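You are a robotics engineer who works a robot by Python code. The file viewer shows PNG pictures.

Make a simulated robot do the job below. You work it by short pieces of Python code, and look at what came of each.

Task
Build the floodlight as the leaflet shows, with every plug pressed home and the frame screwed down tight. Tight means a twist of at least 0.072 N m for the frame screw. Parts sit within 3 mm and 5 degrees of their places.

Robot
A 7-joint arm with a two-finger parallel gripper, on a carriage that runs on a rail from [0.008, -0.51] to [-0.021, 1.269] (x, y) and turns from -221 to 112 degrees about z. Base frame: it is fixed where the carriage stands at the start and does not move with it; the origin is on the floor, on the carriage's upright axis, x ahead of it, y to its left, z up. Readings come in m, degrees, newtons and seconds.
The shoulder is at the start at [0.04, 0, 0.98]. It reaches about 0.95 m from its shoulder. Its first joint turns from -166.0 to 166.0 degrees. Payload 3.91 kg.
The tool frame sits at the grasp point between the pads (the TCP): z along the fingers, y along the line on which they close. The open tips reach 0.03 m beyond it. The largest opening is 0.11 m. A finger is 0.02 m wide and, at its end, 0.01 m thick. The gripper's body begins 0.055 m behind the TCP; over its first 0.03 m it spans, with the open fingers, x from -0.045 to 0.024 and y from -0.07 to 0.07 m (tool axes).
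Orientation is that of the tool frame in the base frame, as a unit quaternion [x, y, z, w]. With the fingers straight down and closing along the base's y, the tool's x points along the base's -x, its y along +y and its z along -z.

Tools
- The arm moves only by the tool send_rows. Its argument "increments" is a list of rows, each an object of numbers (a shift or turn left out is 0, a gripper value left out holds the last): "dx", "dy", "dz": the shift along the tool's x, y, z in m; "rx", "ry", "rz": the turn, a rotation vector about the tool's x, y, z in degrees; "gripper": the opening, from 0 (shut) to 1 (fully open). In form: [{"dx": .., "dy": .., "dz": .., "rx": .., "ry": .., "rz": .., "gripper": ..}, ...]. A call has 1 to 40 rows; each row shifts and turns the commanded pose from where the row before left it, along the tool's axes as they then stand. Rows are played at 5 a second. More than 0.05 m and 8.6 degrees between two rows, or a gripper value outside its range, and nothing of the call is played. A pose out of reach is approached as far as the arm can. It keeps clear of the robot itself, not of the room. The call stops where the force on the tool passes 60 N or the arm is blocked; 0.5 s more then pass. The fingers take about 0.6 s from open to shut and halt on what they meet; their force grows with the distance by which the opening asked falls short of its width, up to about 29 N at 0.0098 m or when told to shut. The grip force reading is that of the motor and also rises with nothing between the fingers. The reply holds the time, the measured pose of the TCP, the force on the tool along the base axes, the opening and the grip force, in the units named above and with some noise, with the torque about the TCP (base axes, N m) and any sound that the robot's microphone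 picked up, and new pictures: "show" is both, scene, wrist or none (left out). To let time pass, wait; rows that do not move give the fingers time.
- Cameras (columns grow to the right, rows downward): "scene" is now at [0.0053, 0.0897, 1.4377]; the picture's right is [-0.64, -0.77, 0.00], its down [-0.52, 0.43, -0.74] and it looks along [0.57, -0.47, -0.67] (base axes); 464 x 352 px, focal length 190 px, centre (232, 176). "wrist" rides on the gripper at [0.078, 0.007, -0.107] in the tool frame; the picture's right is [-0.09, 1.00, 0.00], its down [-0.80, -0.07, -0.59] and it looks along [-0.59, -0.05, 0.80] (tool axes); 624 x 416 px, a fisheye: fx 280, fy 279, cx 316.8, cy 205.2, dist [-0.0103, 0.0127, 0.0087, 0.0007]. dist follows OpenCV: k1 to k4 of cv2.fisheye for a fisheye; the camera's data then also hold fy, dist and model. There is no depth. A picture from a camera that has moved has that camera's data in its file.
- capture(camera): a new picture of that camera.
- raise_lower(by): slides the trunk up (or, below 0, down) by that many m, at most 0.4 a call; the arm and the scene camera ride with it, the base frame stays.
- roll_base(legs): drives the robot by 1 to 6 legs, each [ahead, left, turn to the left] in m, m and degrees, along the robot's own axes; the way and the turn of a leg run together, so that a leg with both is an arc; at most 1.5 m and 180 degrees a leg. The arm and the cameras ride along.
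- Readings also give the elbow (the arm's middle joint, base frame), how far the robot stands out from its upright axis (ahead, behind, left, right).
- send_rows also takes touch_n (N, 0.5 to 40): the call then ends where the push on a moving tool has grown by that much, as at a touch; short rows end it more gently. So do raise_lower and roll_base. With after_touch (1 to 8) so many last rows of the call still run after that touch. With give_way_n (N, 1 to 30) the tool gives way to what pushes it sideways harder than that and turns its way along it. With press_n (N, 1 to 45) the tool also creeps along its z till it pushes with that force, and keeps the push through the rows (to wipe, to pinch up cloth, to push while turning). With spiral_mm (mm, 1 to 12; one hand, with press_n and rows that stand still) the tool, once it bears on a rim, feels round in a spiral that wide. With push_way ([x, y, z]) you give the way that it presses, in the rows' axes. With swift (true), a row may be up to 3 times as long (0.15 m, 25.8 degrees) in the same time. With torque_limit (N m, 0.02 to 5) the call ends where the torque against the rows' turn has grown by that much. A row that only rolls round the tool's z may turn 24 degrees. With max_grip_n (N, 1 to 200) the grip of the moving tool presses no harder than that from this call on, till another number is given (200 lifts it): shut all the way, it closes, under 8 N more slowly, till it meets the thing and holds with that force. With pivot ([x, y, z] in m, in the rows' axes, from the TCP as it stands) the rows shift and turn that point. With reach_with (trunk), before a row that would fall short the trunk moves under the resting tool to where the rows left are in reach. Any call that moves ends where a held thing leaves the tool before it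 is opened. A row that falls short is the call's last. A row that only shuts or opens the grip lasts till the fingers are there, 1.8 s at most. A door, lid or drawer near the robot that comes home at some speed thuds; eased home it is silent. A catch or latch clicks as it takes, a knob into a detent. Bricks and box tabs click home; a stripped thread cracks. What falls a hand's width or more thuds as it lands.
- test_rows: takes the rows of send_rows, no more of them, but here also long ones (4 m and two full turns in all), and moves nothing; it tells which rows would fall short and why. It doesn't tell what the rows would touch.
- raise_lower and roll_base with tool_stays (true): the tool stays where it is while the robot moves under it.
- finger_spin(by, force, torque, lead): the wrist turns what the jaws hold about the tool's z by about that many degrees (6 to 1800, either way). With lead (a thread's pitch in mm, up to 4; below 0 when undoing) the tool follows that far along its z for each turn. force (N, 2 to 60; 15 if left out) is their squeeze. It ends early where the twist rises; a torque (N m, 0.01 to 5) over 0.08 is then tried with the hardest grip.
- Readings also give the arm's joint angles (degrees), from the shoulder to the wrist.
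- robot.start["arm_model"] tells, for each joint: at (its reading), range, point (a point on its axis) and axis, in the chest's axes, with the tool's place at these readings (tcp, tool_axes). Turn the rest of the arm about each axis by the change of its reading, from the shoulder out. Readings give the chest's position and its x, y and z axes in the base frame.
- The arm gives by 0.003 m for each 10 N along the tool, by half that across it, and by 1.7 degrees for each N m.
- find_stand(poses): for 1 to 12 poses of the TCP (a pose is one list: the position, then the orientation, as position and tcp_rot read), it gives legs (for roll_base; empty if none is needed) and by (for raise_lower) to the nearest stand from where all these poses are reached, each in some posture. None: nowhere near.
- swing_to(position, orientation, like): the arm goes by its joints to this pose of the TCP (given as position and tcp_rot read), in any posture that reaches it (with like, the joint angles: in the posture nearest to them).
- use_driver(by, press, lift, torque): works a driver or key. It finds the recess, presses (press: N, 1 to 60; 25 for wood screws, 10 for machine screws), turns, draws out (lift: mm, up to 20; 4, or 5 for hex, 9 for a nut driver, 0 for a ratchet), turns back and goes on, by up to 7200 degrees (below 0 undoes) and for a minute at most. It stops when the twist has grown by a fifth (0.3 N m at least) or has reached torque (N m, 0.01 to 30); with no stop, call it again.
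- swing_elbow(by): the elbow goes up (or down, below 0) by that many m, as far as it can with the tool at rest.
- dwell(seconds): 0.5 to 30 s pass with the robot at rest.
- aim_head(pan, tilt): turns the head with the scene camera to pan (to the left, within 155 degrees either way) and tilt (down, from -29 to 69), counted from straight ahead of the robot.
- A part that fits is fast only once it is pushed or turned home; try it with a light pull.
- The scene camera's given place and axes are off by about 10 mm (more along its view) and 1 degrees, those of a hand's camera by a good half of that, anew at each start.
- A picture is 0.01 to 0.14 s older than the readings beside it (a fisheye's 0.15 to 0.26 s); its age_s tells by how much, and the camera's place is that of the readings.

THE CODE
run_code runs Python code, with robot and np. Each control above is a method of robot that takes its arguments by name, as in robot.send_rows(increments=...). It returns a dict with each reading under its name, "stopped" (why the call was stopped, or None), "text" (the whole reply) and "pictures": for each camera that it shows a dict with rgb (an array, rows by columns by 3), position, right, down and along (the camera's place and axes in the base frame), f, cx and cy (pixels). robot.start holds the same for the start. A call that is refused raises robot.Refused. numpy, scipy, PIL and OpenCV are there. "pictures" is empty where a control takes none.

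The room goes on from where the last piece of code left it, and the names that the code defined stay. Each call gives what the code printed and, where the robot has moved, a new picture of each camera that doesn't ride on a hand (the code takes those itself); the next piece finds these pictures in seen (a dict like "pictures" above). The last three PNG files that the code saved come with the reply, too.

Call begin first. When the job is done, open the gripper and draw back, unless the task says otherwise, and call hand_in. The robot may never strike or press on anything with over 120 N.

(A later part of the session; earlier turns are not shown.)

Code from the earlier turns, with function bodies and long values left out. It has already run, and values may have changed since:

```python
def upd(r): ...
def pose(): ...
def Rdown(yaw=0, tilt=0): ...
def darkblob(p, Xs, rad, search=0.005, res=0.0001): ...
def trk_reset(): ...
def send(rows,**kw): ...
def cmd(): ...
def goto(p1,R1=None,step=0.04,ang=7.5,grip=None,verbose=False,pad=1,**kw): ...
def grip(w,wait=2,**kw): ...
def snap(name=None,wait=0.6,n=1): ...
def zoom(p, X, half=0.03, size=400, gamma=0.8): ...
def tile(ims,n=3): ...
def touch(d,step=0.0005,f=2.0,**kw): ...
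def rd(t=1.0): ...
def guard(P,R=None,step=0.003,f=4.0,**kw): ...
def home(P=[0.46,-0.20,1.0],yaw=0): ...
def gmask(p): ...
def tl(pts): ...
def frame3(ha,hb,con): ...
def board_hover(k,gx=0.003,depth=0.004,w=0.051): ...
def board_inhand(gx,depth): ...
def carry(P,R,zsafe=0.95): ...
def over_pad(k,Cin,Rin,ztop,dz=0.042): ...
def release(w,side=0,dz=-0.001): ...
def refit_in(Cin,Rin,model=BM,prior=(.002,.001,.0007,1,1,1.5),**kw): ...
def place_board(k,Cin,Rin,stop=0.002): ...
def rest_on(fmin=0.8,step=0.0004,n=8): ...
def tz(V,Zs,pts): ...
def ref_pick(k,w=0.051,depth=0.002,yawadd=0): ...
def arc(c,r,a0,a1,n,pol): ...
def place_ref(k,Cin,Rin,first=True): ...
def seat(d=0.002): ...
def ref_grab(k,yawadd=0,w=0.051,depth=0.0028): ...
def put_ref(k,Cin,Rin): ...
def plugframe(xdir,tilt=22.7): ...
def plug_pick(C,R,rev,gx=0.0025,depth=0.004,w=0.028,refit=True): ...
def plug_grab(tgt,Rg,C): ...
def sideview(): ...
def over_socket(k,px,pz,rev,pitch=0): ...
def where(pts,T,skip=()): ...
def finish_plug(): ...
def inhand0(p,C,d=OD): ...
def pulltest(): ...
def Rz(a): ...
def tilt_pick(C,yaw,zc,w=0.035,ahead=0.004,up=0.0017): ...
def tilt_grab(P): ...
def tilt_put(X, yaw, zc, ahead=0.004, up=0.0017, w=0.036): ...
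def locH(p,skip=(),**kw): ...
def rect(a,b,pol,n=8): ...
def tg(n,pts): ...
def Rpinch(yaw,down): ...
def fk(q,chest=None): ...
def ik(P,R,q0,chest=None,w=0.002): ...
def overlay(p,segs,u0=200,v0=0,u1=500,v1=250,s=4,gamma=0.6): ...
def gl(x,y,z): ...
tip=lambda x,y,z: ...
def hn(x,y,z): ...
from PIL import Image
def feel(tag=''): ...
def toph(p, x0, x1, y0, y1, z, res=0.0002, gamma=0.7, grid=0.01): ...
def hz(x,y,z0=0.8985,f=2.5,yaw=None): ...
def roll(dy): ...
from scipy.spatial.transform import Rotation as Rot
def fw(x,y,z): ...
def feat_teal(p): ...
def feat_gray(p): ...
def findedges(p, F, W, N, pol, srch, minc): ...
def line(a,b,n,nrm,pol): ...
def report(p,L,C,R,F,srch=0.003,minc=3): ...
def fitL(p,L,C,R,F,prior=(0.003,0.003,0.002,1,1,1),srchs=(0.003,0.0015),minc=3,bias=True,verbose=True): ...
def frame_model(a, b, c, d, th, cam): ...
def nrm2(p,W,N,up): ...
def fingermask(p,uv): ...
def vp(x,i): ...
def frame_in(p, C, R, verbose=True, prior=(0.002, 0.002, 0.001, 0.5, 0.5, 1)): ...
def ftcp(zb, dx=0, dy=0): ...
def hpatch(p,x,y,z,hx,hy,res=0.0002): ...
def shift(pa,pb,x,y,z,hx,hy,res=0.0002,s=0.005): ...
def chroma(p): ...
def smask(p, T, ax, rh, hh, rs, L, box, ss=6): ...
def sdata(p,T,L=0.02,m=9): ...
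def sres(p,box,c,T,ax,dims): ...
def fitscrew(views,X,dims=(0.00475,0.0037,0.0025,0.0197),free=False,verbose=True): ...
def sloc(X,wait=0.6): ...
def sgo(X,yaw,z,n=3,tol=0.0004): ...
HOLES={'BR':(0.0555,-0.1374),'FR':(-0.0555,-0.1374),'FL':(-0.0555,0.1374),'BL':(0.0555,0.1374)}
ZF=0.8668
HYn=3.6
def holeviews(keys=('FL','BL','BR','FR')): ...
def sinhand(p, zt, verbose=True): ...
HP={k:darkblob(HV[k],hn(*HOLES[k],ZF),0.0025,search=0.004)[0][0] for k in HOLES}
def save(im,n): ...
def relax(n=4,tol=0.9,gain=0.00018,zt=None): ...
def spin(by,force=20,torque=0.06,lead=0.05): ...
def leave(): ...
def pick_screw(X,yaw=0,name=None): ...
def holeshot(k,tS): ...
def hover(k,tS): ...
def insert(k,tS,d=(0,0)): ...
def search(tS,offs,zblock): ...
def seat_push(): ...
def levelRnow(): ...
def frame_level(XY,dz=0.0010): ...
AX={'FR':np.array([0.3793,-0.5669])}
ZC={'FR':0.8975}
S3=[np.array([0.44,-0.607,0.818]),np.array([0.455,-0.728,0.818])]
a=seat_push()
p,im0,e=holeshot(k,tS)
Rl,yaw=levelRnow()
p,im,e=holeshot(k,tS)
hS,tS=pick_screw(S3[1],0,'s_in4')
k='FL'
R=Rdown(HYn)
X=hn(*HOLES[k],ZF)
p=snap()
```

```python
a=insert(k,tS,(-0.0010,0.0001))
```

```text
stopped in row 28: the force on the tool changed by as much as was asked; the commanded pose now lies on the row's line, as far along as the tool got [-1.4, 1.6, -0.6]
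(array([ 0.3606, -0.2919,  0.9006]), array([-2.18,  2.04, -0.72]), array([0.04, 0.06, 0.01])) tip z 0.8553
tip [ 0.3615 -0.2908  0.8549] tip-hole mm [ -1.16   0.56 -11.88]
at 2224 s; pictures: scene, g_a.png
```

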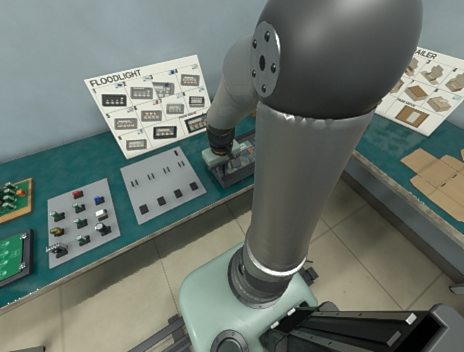

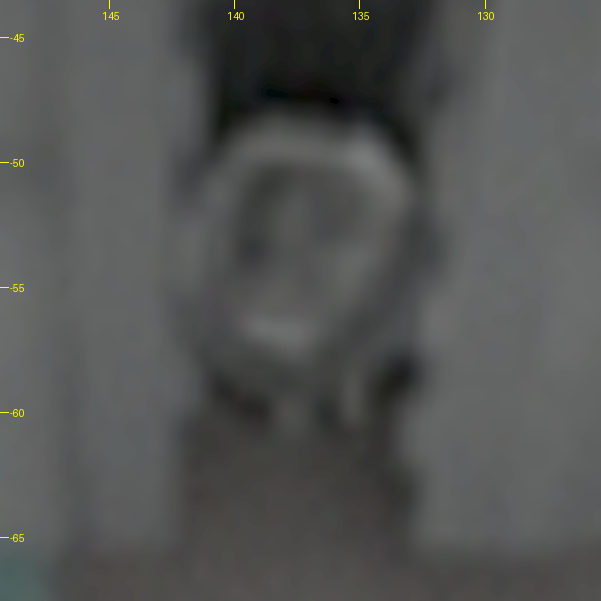

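```python
relax(3)
for j in range(2):
    a=seat_push()
    if a[1][2]>1.5: break
AX[k]=a[0][:2].copy()
if a[1][2]>1.5:
    r=spin(360,20,0.06,0.4)
    p,im0,e=holeshot(k,tS)
    ZC[k]=frame_level(AX[k],0.0012)
    r=spin(1440,20,0.06,0.05)
    p,im,e=holeshot(k,tS); save(tile([im0,im],2),'g_a')
```

```text
relax [ 0.3606 -0.2919  0.9007] [-2.04  1.75 -0.46] [0.08 0.04 0.  ]
  relax [ 0.3607 -0.2919  0.9007] [-2.02  2.01 -0.29] [ 0.03  0.07 -0.02]
  relax [ 0.3606 -0.2914  0.9006] [-2.14 -1.43 -0.06] [-0.04  0.02 -0.03]
  (array([ 0.3606, -0.2914,  0.9006]), array([-0.14, -0.26,  0.12]), array([0.05, 0.02, 0.  ])) [ 0.3601 -0.2914  0.9004]
  (array([ 0.3608, -0.2916,  0.8992]), array([ 0.13,  2.24, -0.67]), array([0.08, 0.05, 0.03])) [ 0.3602 -0.2915  0.8998]
  (array([ 0.3608, -0.2916,  0.8992]), array([-0.09,  0.63, -0.25]), array([-0.01,  0.01, -0.01])) [ 0.3603 -0.2912  0.8993]
  (array([ 0.3607, -0.2915,  0.8992]), array([ 2.29, -1.29, -0.1 ]), array([-0.04, -0.06,  0.  ])) [ 0.3604 -0.2912  0.8988]
  (array([ 0.3607, -0.2915,  0.8992]), array([ 2.04, -1.43, -0.62]), array([-0.03, -0.06, -0.01])) [ 0.3607 -0.2914  0.8985]
  (array([ 0.3608, -0.2916,  0.8991]), array([-0.1 ,  0.03,  3.02]), array([-0.03,  0.01, -0.01])) [ 0.361  -0.2916  0.8981]
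time: 2258.9 | position: [0.3621, -0.2903, 0.8977] | mean force: [-0.14, -0.05, -0.05] | moment: [-0.03, 0.0, -0.02] | grip_width: 0.0151 | joint angles: [12.4, 3.7, 1.8, 136.5, -1.0, 39.7, -12.7] | fingers rolled: 360.0 | strokes: 4 | stopped: None | dt 23
tip [ 0.3621 -0.2903  0.853 ] tip-hole mm [ -0.54   1.05 -13.79]
frame contact at TCP z 0.8975 now [ 0.3609 -0.2932  0.8975] [ 0.19  0.19 -0.2 ] yaw 4
Traceback (most recent call last):
  File "code173", line 10, in <module>
    r=spin(1440,20,0.06,0.05)
  File "code157", line 4, in spin
    r=robot.finger_spin(by=by,force=force,torque=torque,lead=lead); upd(r)
Refused: the controller broke the call off; the robot may have moved
at 2332 s; pictures: scene
```

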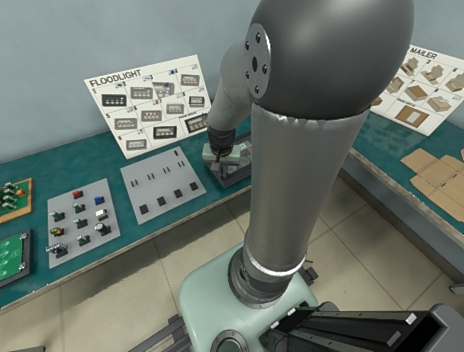

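```python
r=robot.dwell(seconds=0.8); upd(r); trk_reset(); print(r['text'])
p,im,e=holeshot(k,tS); save(tile([im0,im],2),'g_a')
Image.fromarray(p['rgb']).resize((1248,832),Image.LANCZOS).save('g_b.png')
```

```text
time: 2333.1
position: [0.3619, -0.2914, 0.8971]
tcp_rot: [0.28, 0.96, 0.003, 0.001]
ft_force: [0.5, 0.1, 0.0]
mean force: [-0.12, 0.22, -0.02]
moment: [0.03, 0.01, 0.0]
grip_width: 0.0078
finger_force: 23.3
joint angles: [6.4, 3.9, -5.0, 136.7, 1.0, 39.3, 21.3]
elbow: [0.1068, -0.2438, 1.357]
trunk travel left (down, up): [-0.424, 0.166]
robot x, y, heading: [0.0044, -0.2382, 0.8]
stands out: [0.409, 0.209, 1.716, 0.484]
chest position: [0.004, -0.2367, 0.9803]
chest axes: [[0.9998, 0.0177, 0.0], [-0.0177, 0.9998, 0.0], [0.0, 0.0, 1.0]]
head pan, tilt: [-30.1, 54.9]
tip [ 0.363  -0.2918  0.8515] tip-hole mm [  0.31  -0.38 -15.34]
at 2334 s; pictures: scene, g_a.png, g_b.png
```

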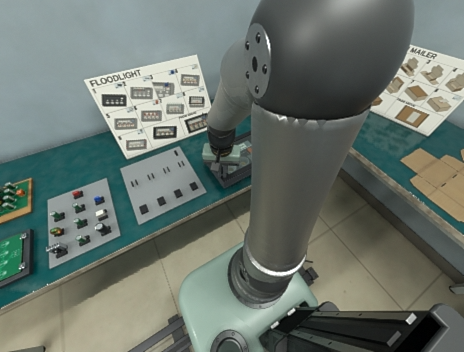

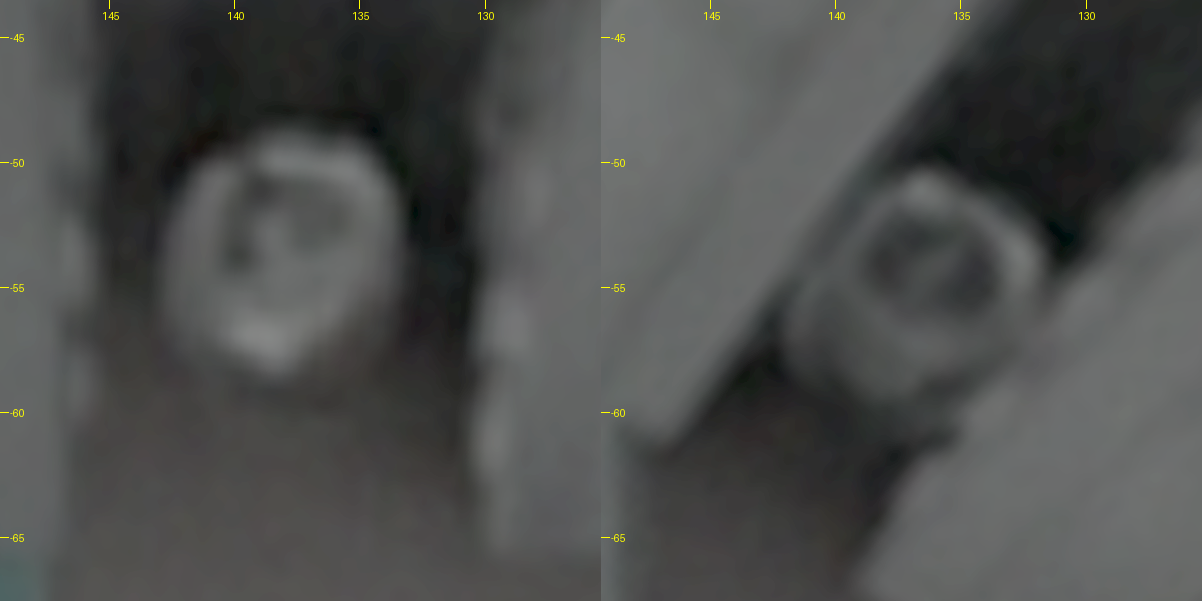

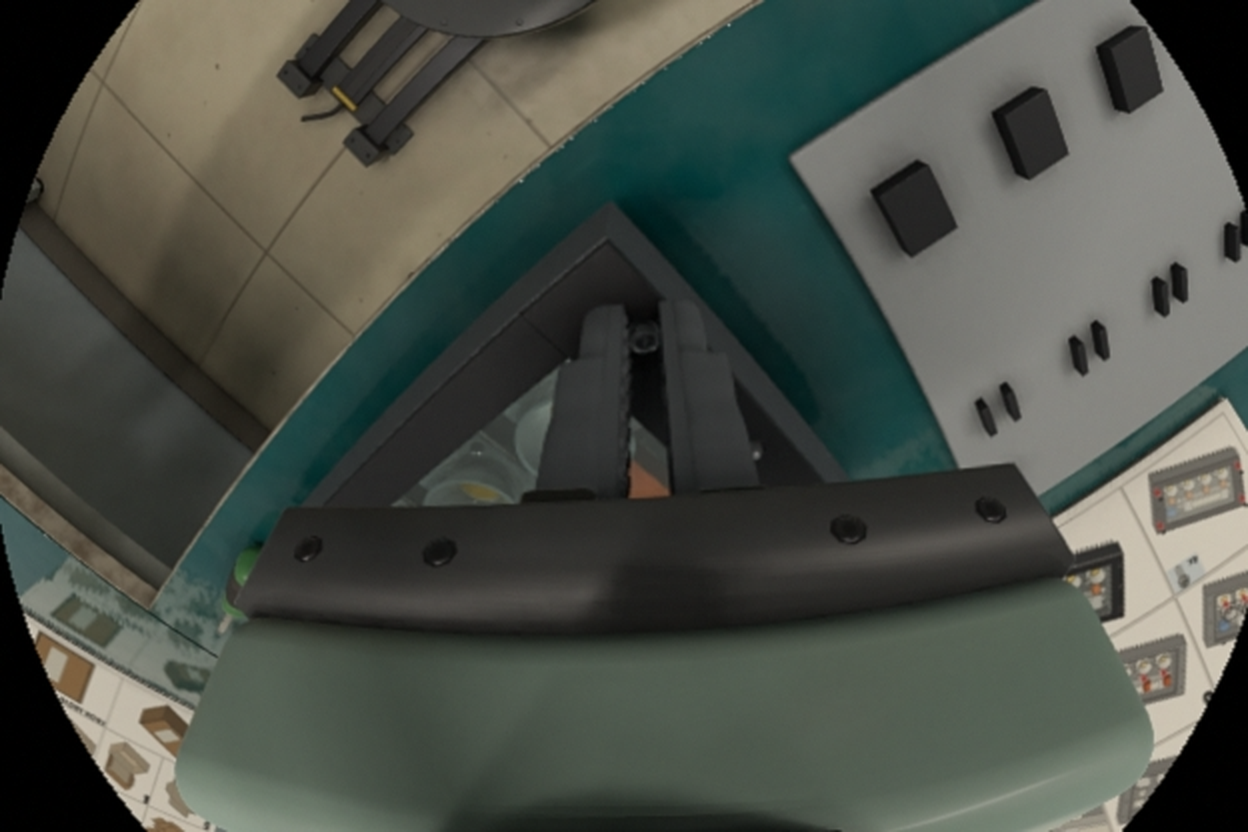

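```python
r=grip(0.015,wait=2,max_grip_n=200); print(r['grip_width'],r['finger_force'],r['position'])
Rl,yaw=levelRnow(); goto(np.array([0.3614,-0.2914,0.8985]),Rl,step=0.002); print(rd(0.6),yaw)
r=spin(540,20,0.06,0.05)
p,im,e=holeshot(k,tS); save(im,'g_a')
```

```text
0.0152 0.1 [0.3619, -0.2914, 0.8971]
(array([ 0.3593, -0.2907,  0.8973]), array([ 0.05,  0.25, -0.02]), array([ 0.  , -0.01,  0.02])) -32.51907635936691
time: 2380.7 | position: [0.3601, -0.2915, 0.8978] | mean force: [-0.16, -0.01, -0.04] | moment: [-0.02, -0.01, -0.01] | grip_width: 0.0146 | joint angles: [-23.0, 4.8, -35.0, 136.3, 4.0, 40.1, 12.3] | fingers rolled: 315.0 | strokes: 7 | stopped: the twist at the wrist rose to the torque asked for | stopped: the twist at the wrist rose to the torque asked for | dt 44
tip [ 0.3619 -0.2911  0.8522] tip-hole mm [ -0.82   0.32 -14.61]
at 2382 s; pictures: scene, g_a.png
```

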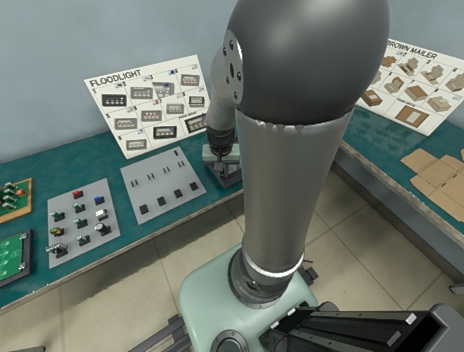

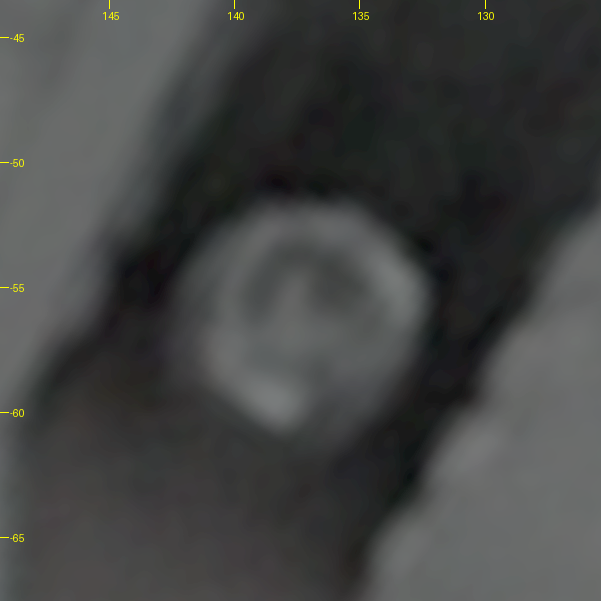

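```python
def meas(n=4):
    Ms=[];Fs_=[]
    for i in range(n):
        r=robot.dwell(seconds=0.5); Ms.append(r['moment']); Fs_.append(r.get('mean force',r['ft_force']))
    upd(r); return np.mean(Ms,0),np.mean(Fs_,0),r
def sounds(r): 
    return [l for l in r['text'].split('\n') if any(w in l.lower() for w in ('sound','heard','click','crack','thud'))]
Rl,yaw=levelRnow()
ZC[k]=frame_level(np.array([0.3610,-0.2913]),0.0014)
M_0,F_0,r=meas(8); print('open: M',M_0.round(3),'F',F_0.round(2))
r=grip(0.0,wait=3); print(r['grip_width'],r['finger_force'])
M,F,r=meas(4); print('shut: M',M.round(3),'F',F.round(2))
tot=0
for i in range(8):
    r=send([{'rz':1.5}]*3+[{}],torque_limit=0.10); tot+=4.5
    m1=r['moment'][2]; M,F,r2=meas(4)
    print(tot,'stop' if r['stopped'] else '','Mz end %.2f mean %.3f'%(m1,M[2]),'F',F.round(1),r2['position'],r2['joint angles'][6],r2['grip_width'],sounds(r))
    if r['stopped'] or M[2]>0.10: break
```

```text
frame contact at TCP z 0.8971 now [ 0.3622 -0.2914  0.8971] [0.08 0.28 0.32] yaw -26
open: M [ 0.005 -0.001 -0.001] F [-0.06  0.06 -0.07]
0.0078 29.0
shut: M [-0.023  0.028  0.03 ] F [-0.74 -1.44  0.06]
4.5  Mz end 0.02 mean 0.015 F [ 2.4 -1.1 -0.2] [0.3621, -0.2917, 0.8971] 16.3 0.0078 []
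9.0  Mz end 0.05 mean 0.025 F [0.6 0.1 0.1] [0.3621, -0.2916, 0.8971] 20.7 0.0075 []
13.5  Mz end 0.03 mean 0.020 F [-0.8 -3.1  0.3] [0.3619, -0.2915, 0.8971] 25.7 0.0074 []
18.0  Mz end -0.01 mean 0.008 F [ 0.6 -4.3  0. ] [0.362, -0.2914, 0.8971] 30.4 0.0074 []
22.5  Mz end 0.02 mean -0.012 F [-1.2 -3.6  0. ] [0.3621, -0.2914, 0.8971] 35.0 0.0073 []
27.0  Mz end -0.01 mean -0.010 F [ 0.1 -0.1  0.1] [0.3622, -0.2914, 0.8971] 39.1 0.0077 []
31.5  Mz end 0.01 mean 0.020 F [-1.6 -2.5  0.1] [0.3621, -0.2912, 0.8971] 43.7 0.0072 []
36.0  Mz end 0.04 mean 0.005 F [-1.7 -2.4 -0.2] [0.3621, -0.291, 0.897] 47.9 0.0072 []
at 2418 s; pictures: scene
```

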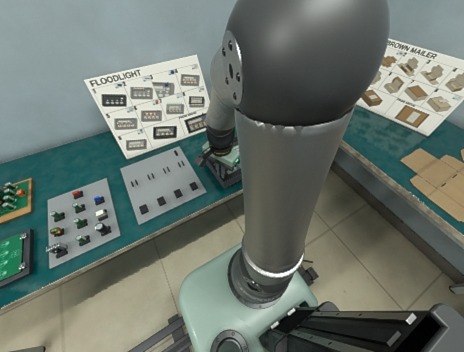

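```python
grip(0.015)
Rl,yaw=levelRnow(); P,R=cmd(); print(P)
goto(np.array([0.3618,-0.2918,P[2]+0.003]),Rdown(40),step=0.002); print(rd(0.5))
goto(np.array([0.3618,-0.2918,0.8983]),Rdown(40),step=0.001); print(rd(0.5),cmd()[0])
r=grip(0.0,wait=3); print(r['grip_width'],r['finger_force'])
tot=0
for i in range(5):
    q0=r['joint angles'][6]
    r=send([{'rz':2.0}]*15,torque_limit=0.10)
    m1=r['moment'][2]; M,F,r2=meas(3); tot+=r2['joint angles'][6]-q0
    print('%.0f'%tot,r['stopped'],'Mz end %.2f mean %.3f'%(m1,M[2]),'F',F.round(1),r2['position'],r2['joint angles'][6],r2['grip_width'],sounds(r))
    if r['stopped'] or M[2]>0.10: break
```

```text
[ 0.3619 -0.2915  0.8974]
(array([ 0.3621, -0.2902,  0.9012]), array([-0.54,  0.21,  0.15]), array([0.  , 0.02, 0.02]))
(array([ 0.3616, -0.2916,  0.8998]), array([ 0.19,  0.3 , -0.24]), array([-0.01,  0.  , -0.02])) [ 0.3618 -0.2918  0.8985]
0.0076 29.2
30 None Mz end 0.02 mean 0.007 F [ 0.3 -0.   0. ] [0.3613, -0.2895, 0.8996] -23.0 0.0079 []
60 None Mz end 0.04 mean 0.017 F [ 2.  -1.5 -0.1] [0.3624, -0.2925, 0.8992] 7.0 0.0076 []
89 None Mz end 0.02 mean -0.030 F [ 0.2 -0.1  0.2] [0.3608, -0.292, 0.8996] 36.6 0.0077 []
120 None Mz end -0.01 mean 0.003 F [-0.2 -0.   0.3] [0.3614, -0.2911, 0.9004] 66.9 0.0078 []
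148 stopped in row 15: the held thing left the tool; the commanded pose is now the measured one Mz end 0.01 mean 0.013 F [0.1 0.1 0.4] [0.3599, -0.2916, 0.901] 94.9 0.0002 []
at 2453 s; pictures: scene
```

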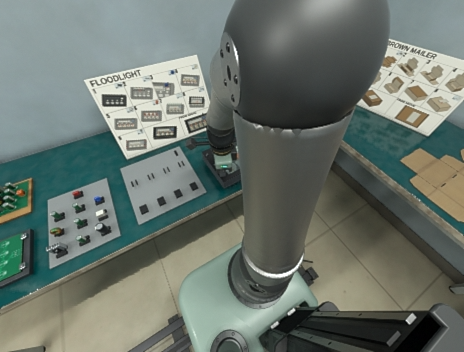

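```python
P,R=cmd(); goto(P+np.array([0,0,0.015]),R,step=0.004)
grip(0.06)
P,R=cmd(); goto(np.array([0.40,-0.30,1.0]),Rdown(-90),step=0.02)
home([0.43,-0.30,1.0],-86)
def lowpose(k,dist=0.095,zc=0.897,tilt=58):
    x,y=HOLES[k]; s=np.sign(y); R=Rdown(HYn-90*s,tilt)
    cam=hn(x,y+s*dist,zc); return cam-R.apply([0.078,0.007,-0.107]),R
for kk in HOLES:
    P,R=lowpose(kk); print(kk,P.round(3),'tip',(P+R.apply([0,0,0.03])).round(3),'tipcorner',(P+R.apply([0.01,0,0.03])).round(3),'camcorner',(P+R.apply([0.10,0,-0.09])).round(3),'z',R.apply([0,0,1.]).round(2))
    print(robot.find_stand(poses=[list(P)+list(R.as_quat())])['text'][:150])
```

```text
t 2454.2 pos [0.3598, -0.2917, 0.9014] q [0.819, 0.574, -0.001, 0.001] F [0.0, -0.2, 0.3] M [-0.03, -0.01, 0.0] w 0.0002 gf 20.2 stop: stopped in row 2: the held thing left the tool; the commanded pose is now the measured one
  >> joints allow a turn about the tool's z of: [140.0, -270.0]
  >> stopped in row 2: the held thing left the tool; the commanded pose is now the measured one
[1.5, 3.9, -9.3, 116.9, 0.6, 59.3, 75.9] [0.4306, -0.3, 1.0002] None
BR [ 0.495 -0.521  0.906] tip [ 0.493 -0.496  0.891] tipcorner [ 0.494 -0.501  0.882] camcorner [ 0.503 -0.65   0.869] z [-0.05  0.85 -0.53]
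legs: [[-0.0002, -0.0765, 0.0]]
by: 0.0
FR [ 0.384 -0.528  0.906] tip [ 0.383 -0.503  0.891] tipcorner [ 0.383 -0.508  0.882] camcorner [ 0.392 -0.657  0.869] z [-0.05  0.85 -0.53]
legs: []
by: 0.0
FL [ 0.358 -0.329  0.906] tip [ 0.359 -0.354  0.891] tipcorner [ 0.359 -0.349  0.882] camcorner [ 0.35  -0.2    0.869] z [ 0.05 -0.85 -0.53]
legs: []
by: 0.0
BL [ 0.469 -0.322  0.906] tip [ 0.47  -0.347  0.891] tipcorner [ 0.47  -0.342  0.882] camcorner [ 0.46  -0.193  0.869] z [ 0.05 -0.85 -0.53]
legs: []
by: 0.0
at 2459 s; pictures: scene
```

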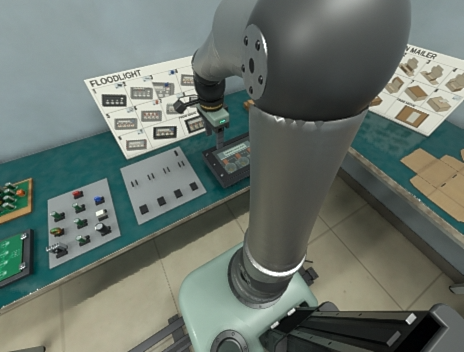

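```python
LV={}
def lowlook(keys):
    P,R=lowpose(keys[0]); r=goto(P+np.array([0,0,0.09]),R,step=0.02,verbose=True)
    if r['stopped'] or np.linalg.norm(np.array(r['position'])-P-[0,0,0.09])>0.005: print('not reached'); return
    ims=[]
    for kk in keys:
        P,R=lowpose(kk); goto(P+np.array([0,0,0.02]),R,step=0.02); guard(P,R,step=0.004,f=3.0)
        p=snap(); LV[kk]=p
        im,Z=zoom(p,hn(*HOLES[kk],0.868),0.013,700,0.6); ims.append(im)
    P,R=cmd(); goto(P+np.array([0,0,0.09]),R,step=0.02)
    save(tile(ims,2),'g_a'); save(Image.fromarray(p['rgb']).resize((1248,832),Image.LANCZOS),'g_b')
lowlook(('BL','FL'))
```

```text
t 2461.3 pos [0.4689, -0.3232, 0.9968] q [0.599, 0.636, -0.334, 0.353] F [-0.4, 0.0, 0.4] M [-0.01, 0.01, 0.02] w 0.0596 gf 0.2 stop: None
  >> joints allow a turn about the tool's z of: [40.0, -310.0]
at 2470 s; pictures: scene, g_a.png, g_b.png
```

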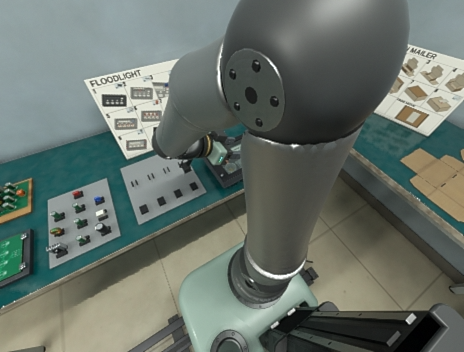

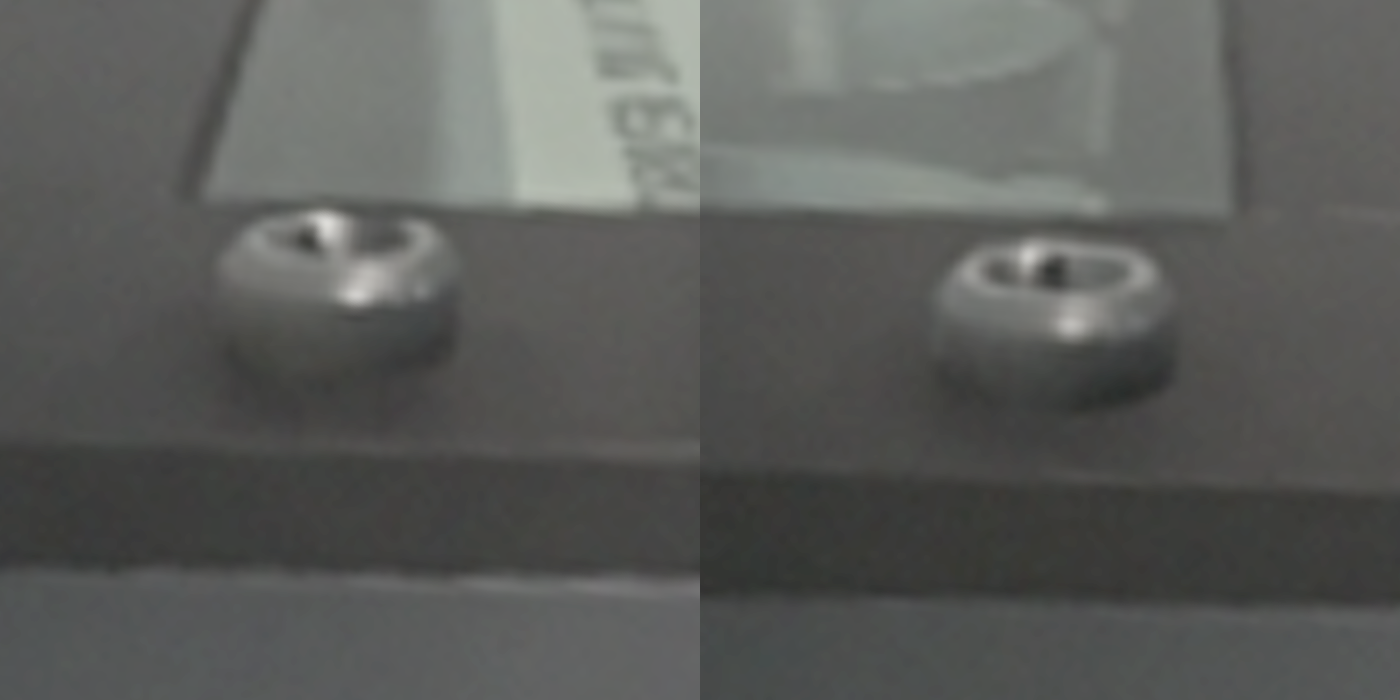

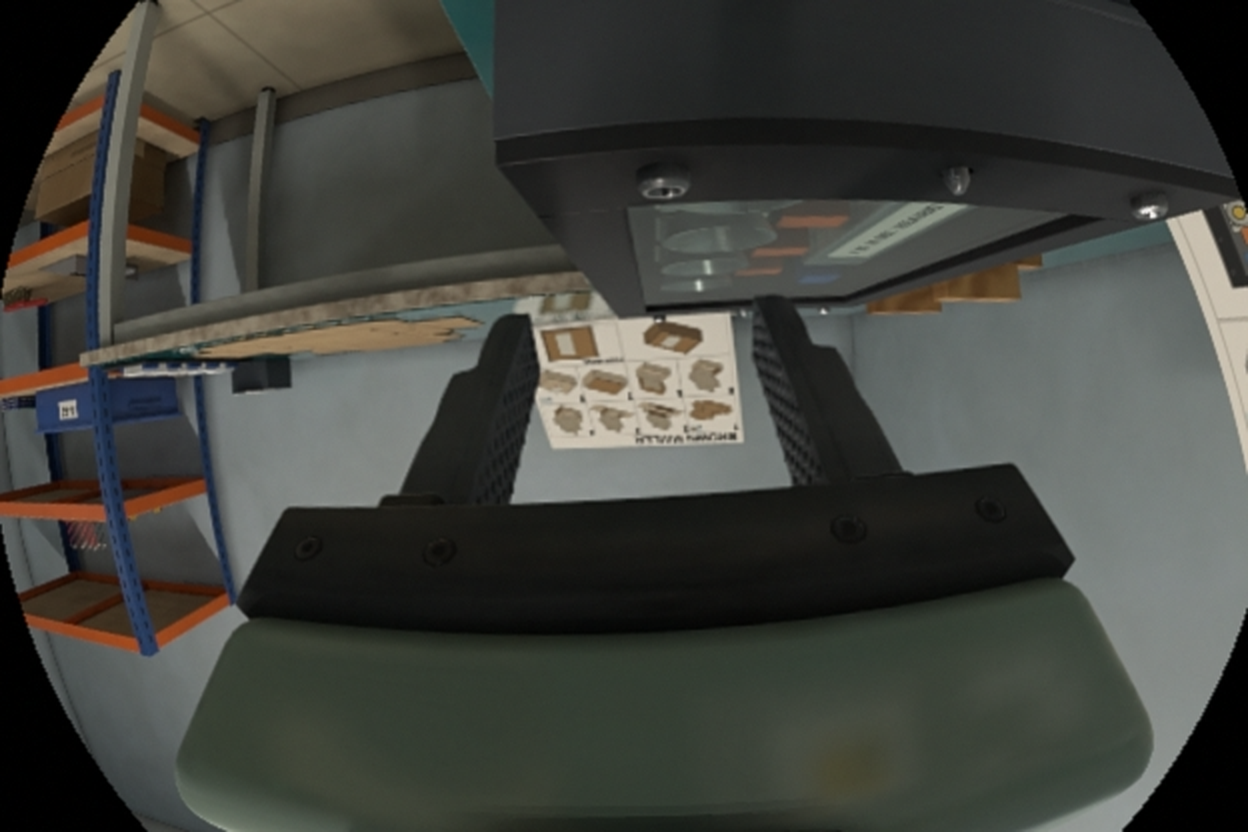

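```python
goto([0.42,-0.33,1.02],Rdown(-45),step=0.02)
roll(-0.12)
home([0.44,-0.52,1.02],90)
lowlook(('BR','FR'))
```

```text
base [0.0042, -0.3502, 1.0] None [0.4217, -0.4458, 1.0201] [ 0.4217 -0.4458  1.0201]
[21.8, 7.8, -2.7, 108.5, 0.5, 63.8, -113.8] [0.4392, -0.5201, 1.0193] None
t 2480.1 pos [0.494, -0.5235, 0.9976] q [0.637, -0.598, -0.354, -0.334] F [-0.9, 0.4, -0.2] M [0.0, -0.01, 0.03] w 0.0596 gf 0.1 stop: None
  >> joints allow a turn about the tool's z of: [320.0, -40.0]
at 2489 s; pictures: scene, g_a.png, g_b.png
```

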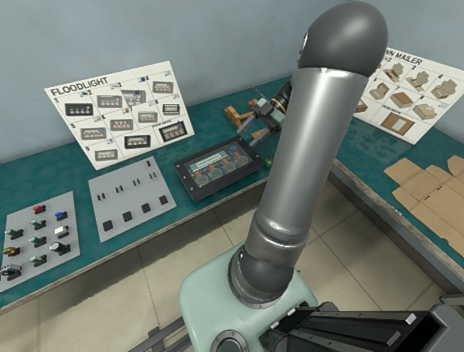

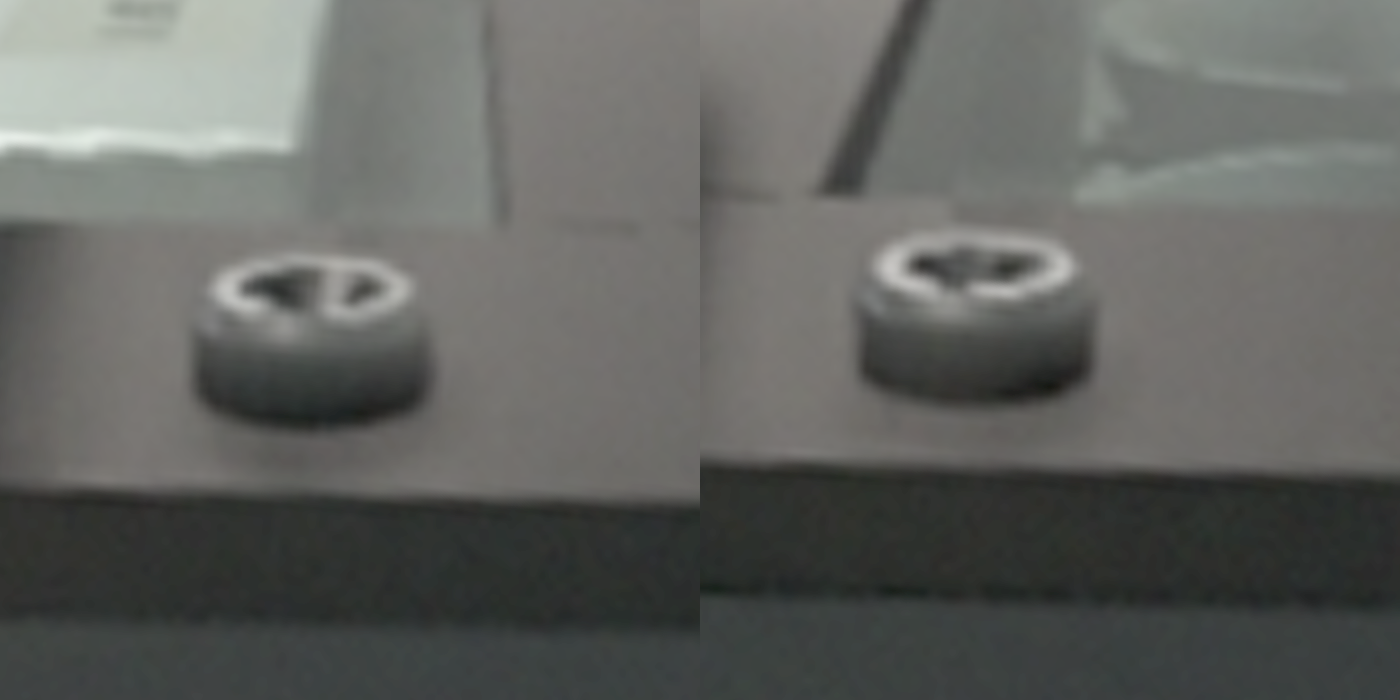

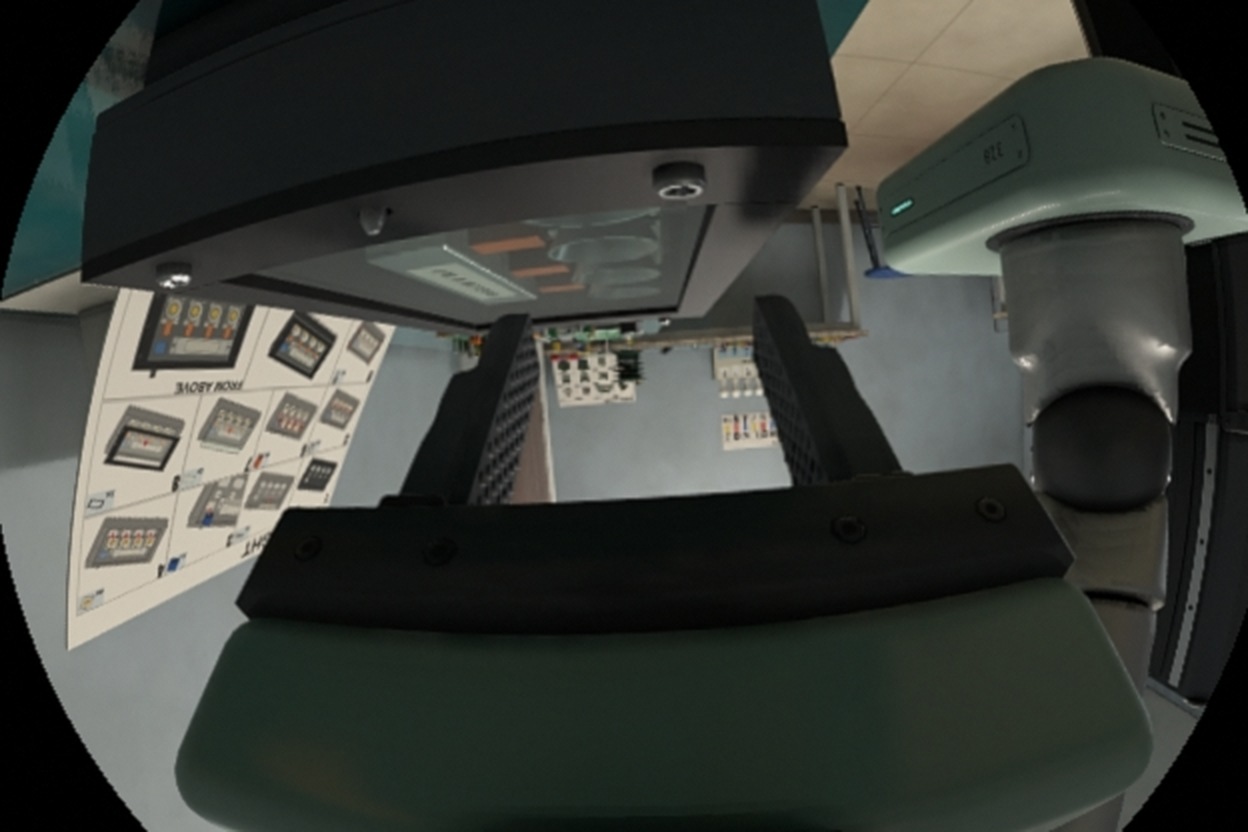

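```python
goto([0.40,-0.55,1.0],Rdown(45),step=0.02)
home([0.385,-0.565,0.99],HYn)
def headgo(k,yaw,dz=0.0010):
    # open fingers down round a head, centred by the picture of the head
    R=Rdown(yaw); X=np.array([AX[k][0],AX[k][1],0.0])
    goto(X+[0,0,0.925],R,step=0.03,grip=0.016/0.11)
    guard(X+[0,0,0.9045],R,step=0.003,f=3.0)
    p=snap(); Pt,Rt=p['tool']
    im=toph(p,HOLES[k][0]-0.012,HOLES[k][0]+0.012,HOLES[k][1]-0.012,HOLES[k][1]+0.012,ZF+0.004,res=0.00004,gamma=0.55,grid=0.005)
    from PIL import ImageDraw
    c=Rot.from_euler('z',-HYn,degrees=True).apply(Pt+Rt.apply([0,0.0004,Pt[2]-ZF-0.004])-hn(0,0,0))
    u=(HOLES[k][1]+0.012-c[1])/0.00004; v=(HOLES[k][0]+0.012-c[0])/0.00004
    d=ImageDraw.Draw(im); d.ellipse([u-90,v-90,u+90,v+90],outline=(255,0,0)); d.line([u-8,v,u+8,v],fill=(255,0,0)); d.line([u,v-8,u,v+8],fill=(255,0,0))
    return im
k='FR'; im=headgo(k,HYn); save(im,'g_a'); print(AX)
```

```text
[27.2, 5.7, -6.4, 116.5, 0.8, 57.9, -36.5] [0.3851, -0.5646, 0.9893] None
{'FR': array([ 0.3793, -0.5669]), 'BL': array([ 0.4742, -0.2836]), 'BR': array([ 0.4898, -0.5592]), 'FL': array([ 0.3608, -0.2916])}
at 2497 s; pictures: scene, g_a.png
```

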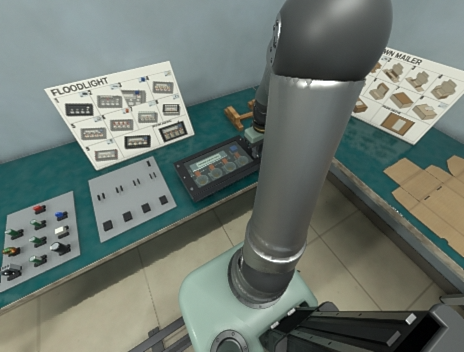

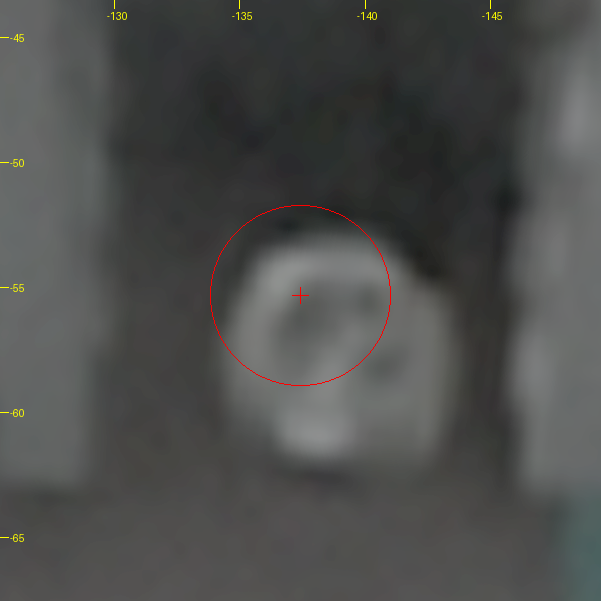

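```python
def hshift(dx,dy): return (hn(dx*1e-3,dy*1e-3,0)-hn(0,0,0))[:2]
AX[k]=AX[k]+hshift(-1.2,-1.3)
ZC[k]=frame_level(AX[k],0.0012)
r=grip(0.0,wait=3); print(r['grip_width'],r['finger_force'])
M,F,r=meas(4); print('shut: M',M.round(3),'F',F.round(2))
def creep(n=10,step=2.0,goal=0.105,lim=0.14,ns=5):
    q00=robot.dwell(seconds=0.5)['joint angles']; Rs_=pose()[1]; Mz=0
    for i in range(n):
        r=send([{'rz':step/2}]*2+[{}],torque_limit=max(0.07,lim-Mz))
        m1=r['moment'][2]; M,F,r2=meas(ns); Mz=M[2]
        ang=(Rs_.inv()*Rot.from_quat(r2['tcp_rot'])).as_rotvec(degrees=True)[2]
        print('%.1f'%ang,r['stopped'],'Mz end %.2f mean %.3f'%(m1,M[2]),'F',F.round(1),r2['position'],r2['grip_width'],r2['finger_force'],sounds(r))
        if M[2]>goal or r2['grip_width']<0.005 or sounds(r): break
    return Mz
creep(8)
```

```text
frame contact at TCP z 0.9005 now [ 0.3773 -0.5667  0.9014] [-0.06  0.36 -0.39] yaw 4
0.0 22.8
shut: M [-0.008 -0.02   0.015] F [-0.02  0.02  0.99]
1.8 None Mz end 0.01 mean 0.004 F [0.  0.  0.1] [0.3772, -0.5666, 0.9018] 0.0 23.1 []
at 2509 s; pictures: scene
```

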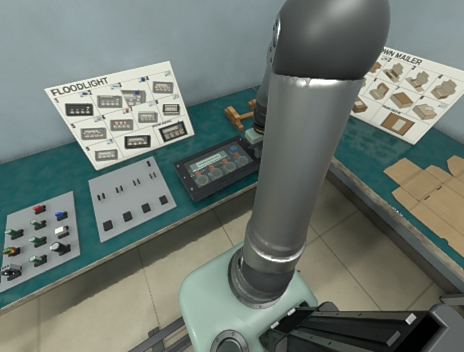

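```python
grip(0.016)
def frame_level(XY,dz=0.0010):
    Rl,yaw=levelRnow()
    goto(np.array([XY[0],XY[1],0.9015]),Rl,step=0.002)
    r=touch([0,0,-0.008],step=0.0004,f=2.5); a=rd(0.6); zc=a[0][2]; st=bool(r['stopped'])
    goto(np.array([XY[0],XY[1],zc+dz]),Rl,step=0.002); a=rd(0.6); print('contact',st,'at TCP z %.4f'%zc,'now',a[0],a[1],'yaw %.0f'%yaw,'cmd',cmd()[0])
    return zc
ZC[k]=frame_level(AX[k],0.0011)
if ZC[k]<0.899:
    r=grip(0.0,wait=3); print(r['grip_width'],r['finger_force'])
    M,F,r=meas(4); print('shut: M',M.round(3),'F',F.round(2))
    creep(8)
```

```text
contact True at TCP z 0.8959 now [ 0.3802 -0.5661  0.8972] [-0.09  0.12 -0.18] yaw 2 cmd [ 0.3792 -0.5671  0.8971]
0.0074 29.3
shut: M [ 0.04  -0.025  0.003] F [-0.1   1.14 -0.08]
2.1 None Mz end 0.01 mean 0.008 F [0.8 2.8 2.5] [0.3802, -0.5659, 0.8972] 0.0073 29.0 []
3.8 None Mz end 0.00 mean 0.014 F [1.3 2.8 0.1] [0.3801, -0.566, 0.8971] 0.0073 29.0 []
6.3 None Mz end 0.06 mean 0.002 F [-0. -0.  0.] [0.3802, -0.5659, 0.8971] 0.0073 28.9 []
7.9 None Mz end 0.06 mean 0.012 F [1.2 2.6 0.3] [0.38, -0.5661, 0.8971] 0.0073 29.2 []
10.1 None Mz end -0.01 mean 0.012 F [-2.2  1.2  0.1] [0.3802, -0.5662, 0.8971] 0.0073 29.4 []
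12.2 None Mz end 0.10 mean -0.002 F [-0.2 -0.1 -0. ] [0.3801, -0.5661, 0.8971] 0.0073 28.7 []
14.0 None Mz end 0.01 mean -0.004 F [ 0.1 -0.2  0.1] [0.3802, -0.5662, 0.8971] 0.0073 28.7 []
16.2 None Mz end 0.08 mean 0.000 F [-0.9 -2.5  0.2] [0.3802, -0.5661, 0.8971] 0.0073 28.9 []
at 2546 s; pictures: scene
```

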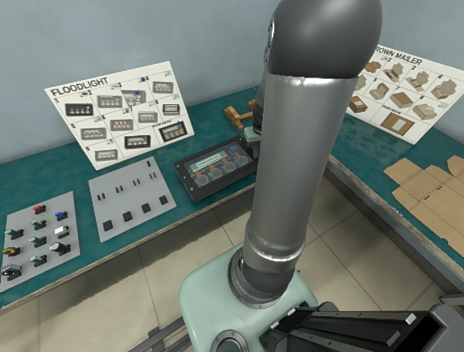

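```python
def turn(lim,deg=20,rate=1.0):
    R0_=pose()[1]
    r=send([{'rz':rate}]*int(deg/rate),torque_limit=lim)
    ang=(R0_.inv()*Rot.from_quat(r['tcp_rot'])).as_rotvec(degrees=True)[2]
    print('lim %.2f turned %.1f'%(lim,ang),'|',r['stopped'],'| M',r['moment'],'F',r['ft_force'],r['position'],r['grip_width'],sounds(r))
    return r,ang
def headshot(k):
    ps=[snap(None,0.5) for i in range(2)]
    ims=[np.array(toph(p,HOLES[k][0]-0.008,HOLES[k][0]+0.008,HOLES[k][1]-0.008,HOLES[k][1]+0.008,ZF+0.004,res=0.00004,gamma=0.5,grid=0)).astype(float) for p in ps]
    im=np.mean(ims,0); lo,hi=np.percentile(im,[2,99.8]); return (np.clip((im-lo)/(hi-lo),0,1)*255).astype(np.uint8)
i0=headshot(k)
r,ang=turn(0.07,15)
r,ang=turn(0.09,15)
i1=headshot(k)
save(tile([i0,i1],2),'g_a')
```

```text
lim 0.07 turned 3.2 | stopped in row 5: the torque grew by the amount asked; the commanded pose is now the measured one | M [-0.03, 0.02, 0.01] F [0.0, 0.8, 0.2] [0.3802, -0.5662, 0.8971] 0.0073 []
lim 0.09 turned 1.5 | stopped in row 3: the torque grew by the amount asked; the commanded pose is now the measured one | M [0.0, -0.01, 0.04] F [-0.5, -0.3, -0.7] [0.3802, -0.5662, 0.8971] 0.0073 []
at 2551 s; pictures: scene, g_a.png
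```

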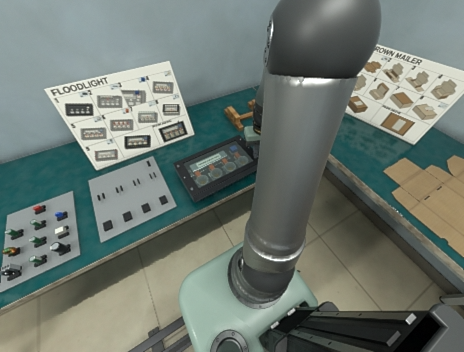

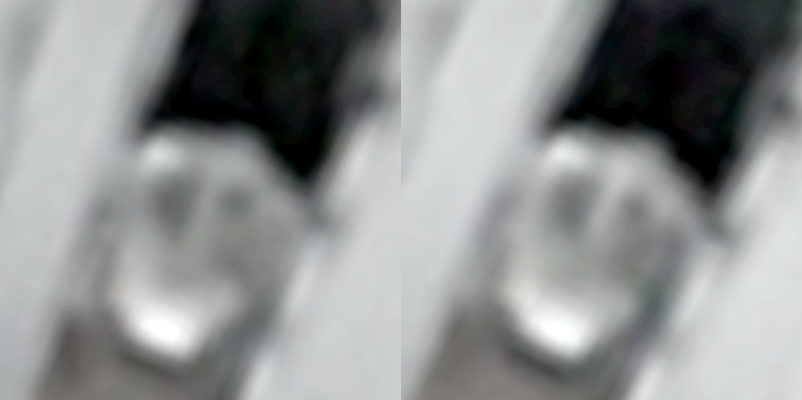

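```python
for lim in (0.11,0.11,0.13,0.13):
    r,ang=turn(lim,12)
    if not r['stopped'] or sounds(r): break
i2=headshot(k)
save(tile([i0,i1,i2],3),'g_a')
```

```text
lim 0.11 turned 11.7 | None | M [-0.02, 0.0, 0.11] F [-0.2, -0.5, 0.0] [0.3801, -0.5663, 0.8971] 0.0074 []
at 2556 s; pictures: scene, g_a.png
```

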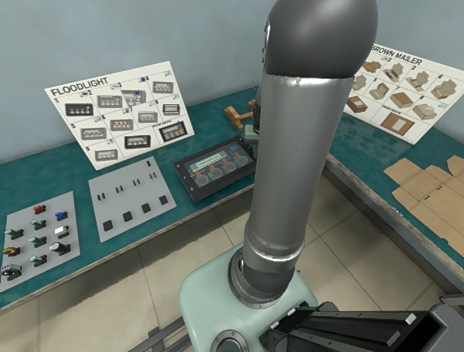

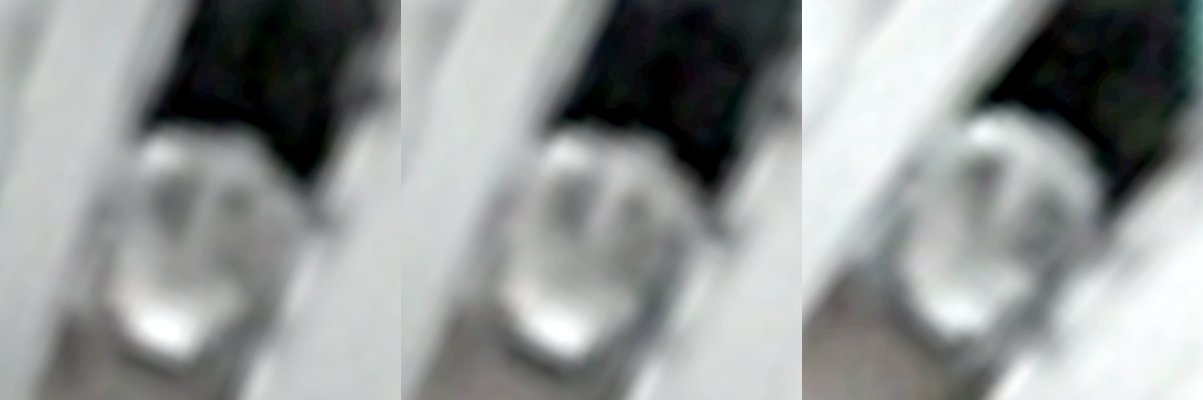

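```python
def tighten(lim=0.12,deg=6,maxtot=50,need=2):
    tot=0;hits=0
    while tot<maxtot and hits<need:
        robot.dwell(seconds=1.0)
        r,ang=turn(lim,deg); tot+=max(ang,0.5)
        if sounds(r) or r['grip_width']<0.005: break
        hits=hits+1 if (r['stopped'] and 'torque' in r['stopped']) else 0
    print('total %.0f'%tot,'hits',hits); return hits
tighten(0.12,6,36)
i3=headshot(k)
save(tile([i0,i1,i2,i3],4),'g_a')
```

```text
lim 0.12 turned 6.2 | None | M [0.04, 0.01, 0.08] F [0.2, -0.2, -0.1] [0.38, -0.5664, 0.8972] 0.0074 []
lim 0.12 turned 5.8 | None | M [-0.04, 0.06, 0.07] F [0.1, 0.6, 0.5] [0.3798, -0.5676, 0.8988] 0.0079 []
lim 0.12 turned 6.2 | None | M [-0.01, 0.05, 0.03] F [-0.5, -0.9, 0.3] [0.3798, -0.5677, 0.8988] 0.0076 []
lim 0.12 turned 5.8 | None | M [-0.04, 0.06, 0.01] F [-3.4, -1.5, 0.7] [0.3799, -0.5676, 0.8988] 0.0076 []
lim 0.12 turned 6.1 | None | M [-0.05, 0.0, 0.01] F [-0.8, -2.2, 0.6] [0.3798, -0.5677, 0.8988] 0.0075 []
lim 0.12 turned 5.8 | None | M [-0.03, 0.12, 0.04] F [-4.2, -0.4, 0.2] [0.3797, -0.5678, 0.8988] 0.0075 []
lim 0.12 turned 5.6 | None | M [-0.07, 0.05, 0.14] F [-2.0, -2.9, 1.5] [0.3795, -0.5677, 0.8988] 0.0077 []
total 41 hits 0
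at 2578 s; pictures: scene, g_a.png
```

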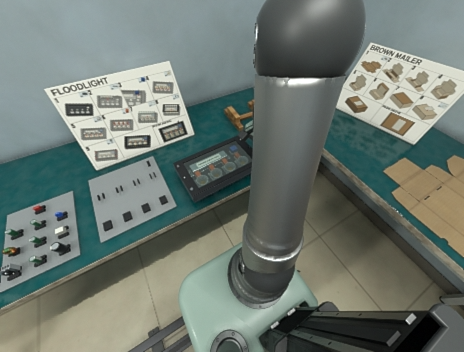

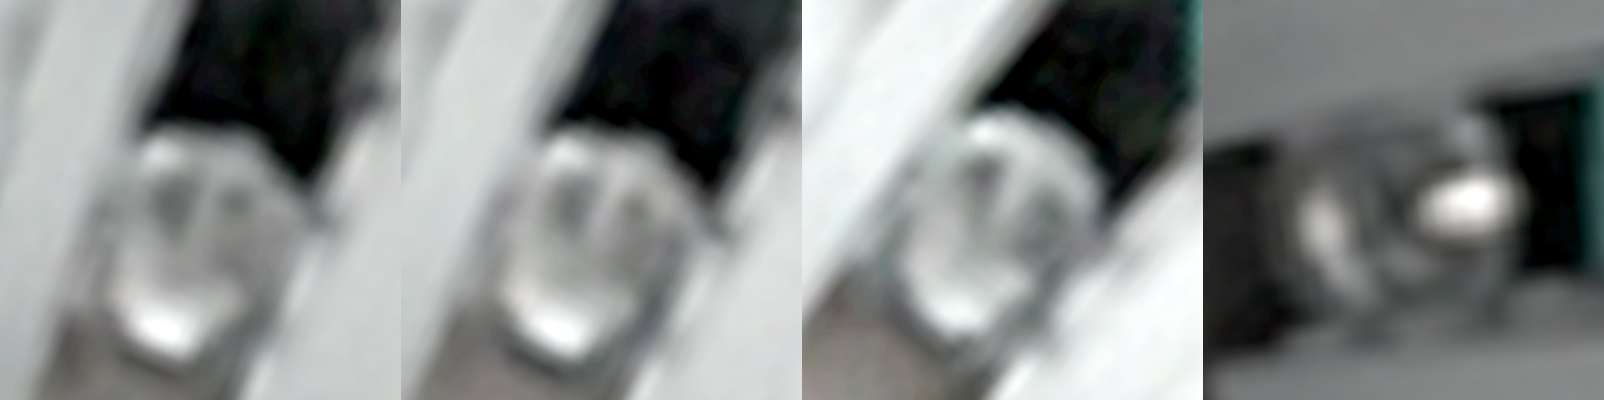

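```python
grip(0.016)
def crossshot(k,n=4):
    ims=[]
    for i in range(n):
        p=snap(None,0.5); ims.append(np.array(toph(p,HOLES[k][0]-0.008,HOLES[k][0]+0.008,HOLES[k][1]-0.008,HOLES[k][1]+0.008,ZF+0.004,res=0.00004,gamma=0.7,grid=0)).astype(float))
    im=np.mean(ims,0); lo,hi=np.percentile(im,[2,99.8]); return (np.clip((im-lo)/(hi-lo),0,1)*255).astype(np.uint8)
print(levelRnow()[1],cmd()[0])
ims=[]
for yaw in (-100,-130,-160,-185):
    goto([0.3797,-0.5672,0.9025],Rdown(yaw),step=0.003); ims.append(crossshot(k,2))
save(tile(ims,4),'g_a'); print(robot.dwell(seconds=0.5)['joint angles'])
```

```text
-73.11755456724345 [ 0.38  -0.567  0.898]
[3.0, 15.4, -34.5, 123.5, 12.3, 44.4, 140.4]
at 2588 s; pictures: scene, g_a.png
```

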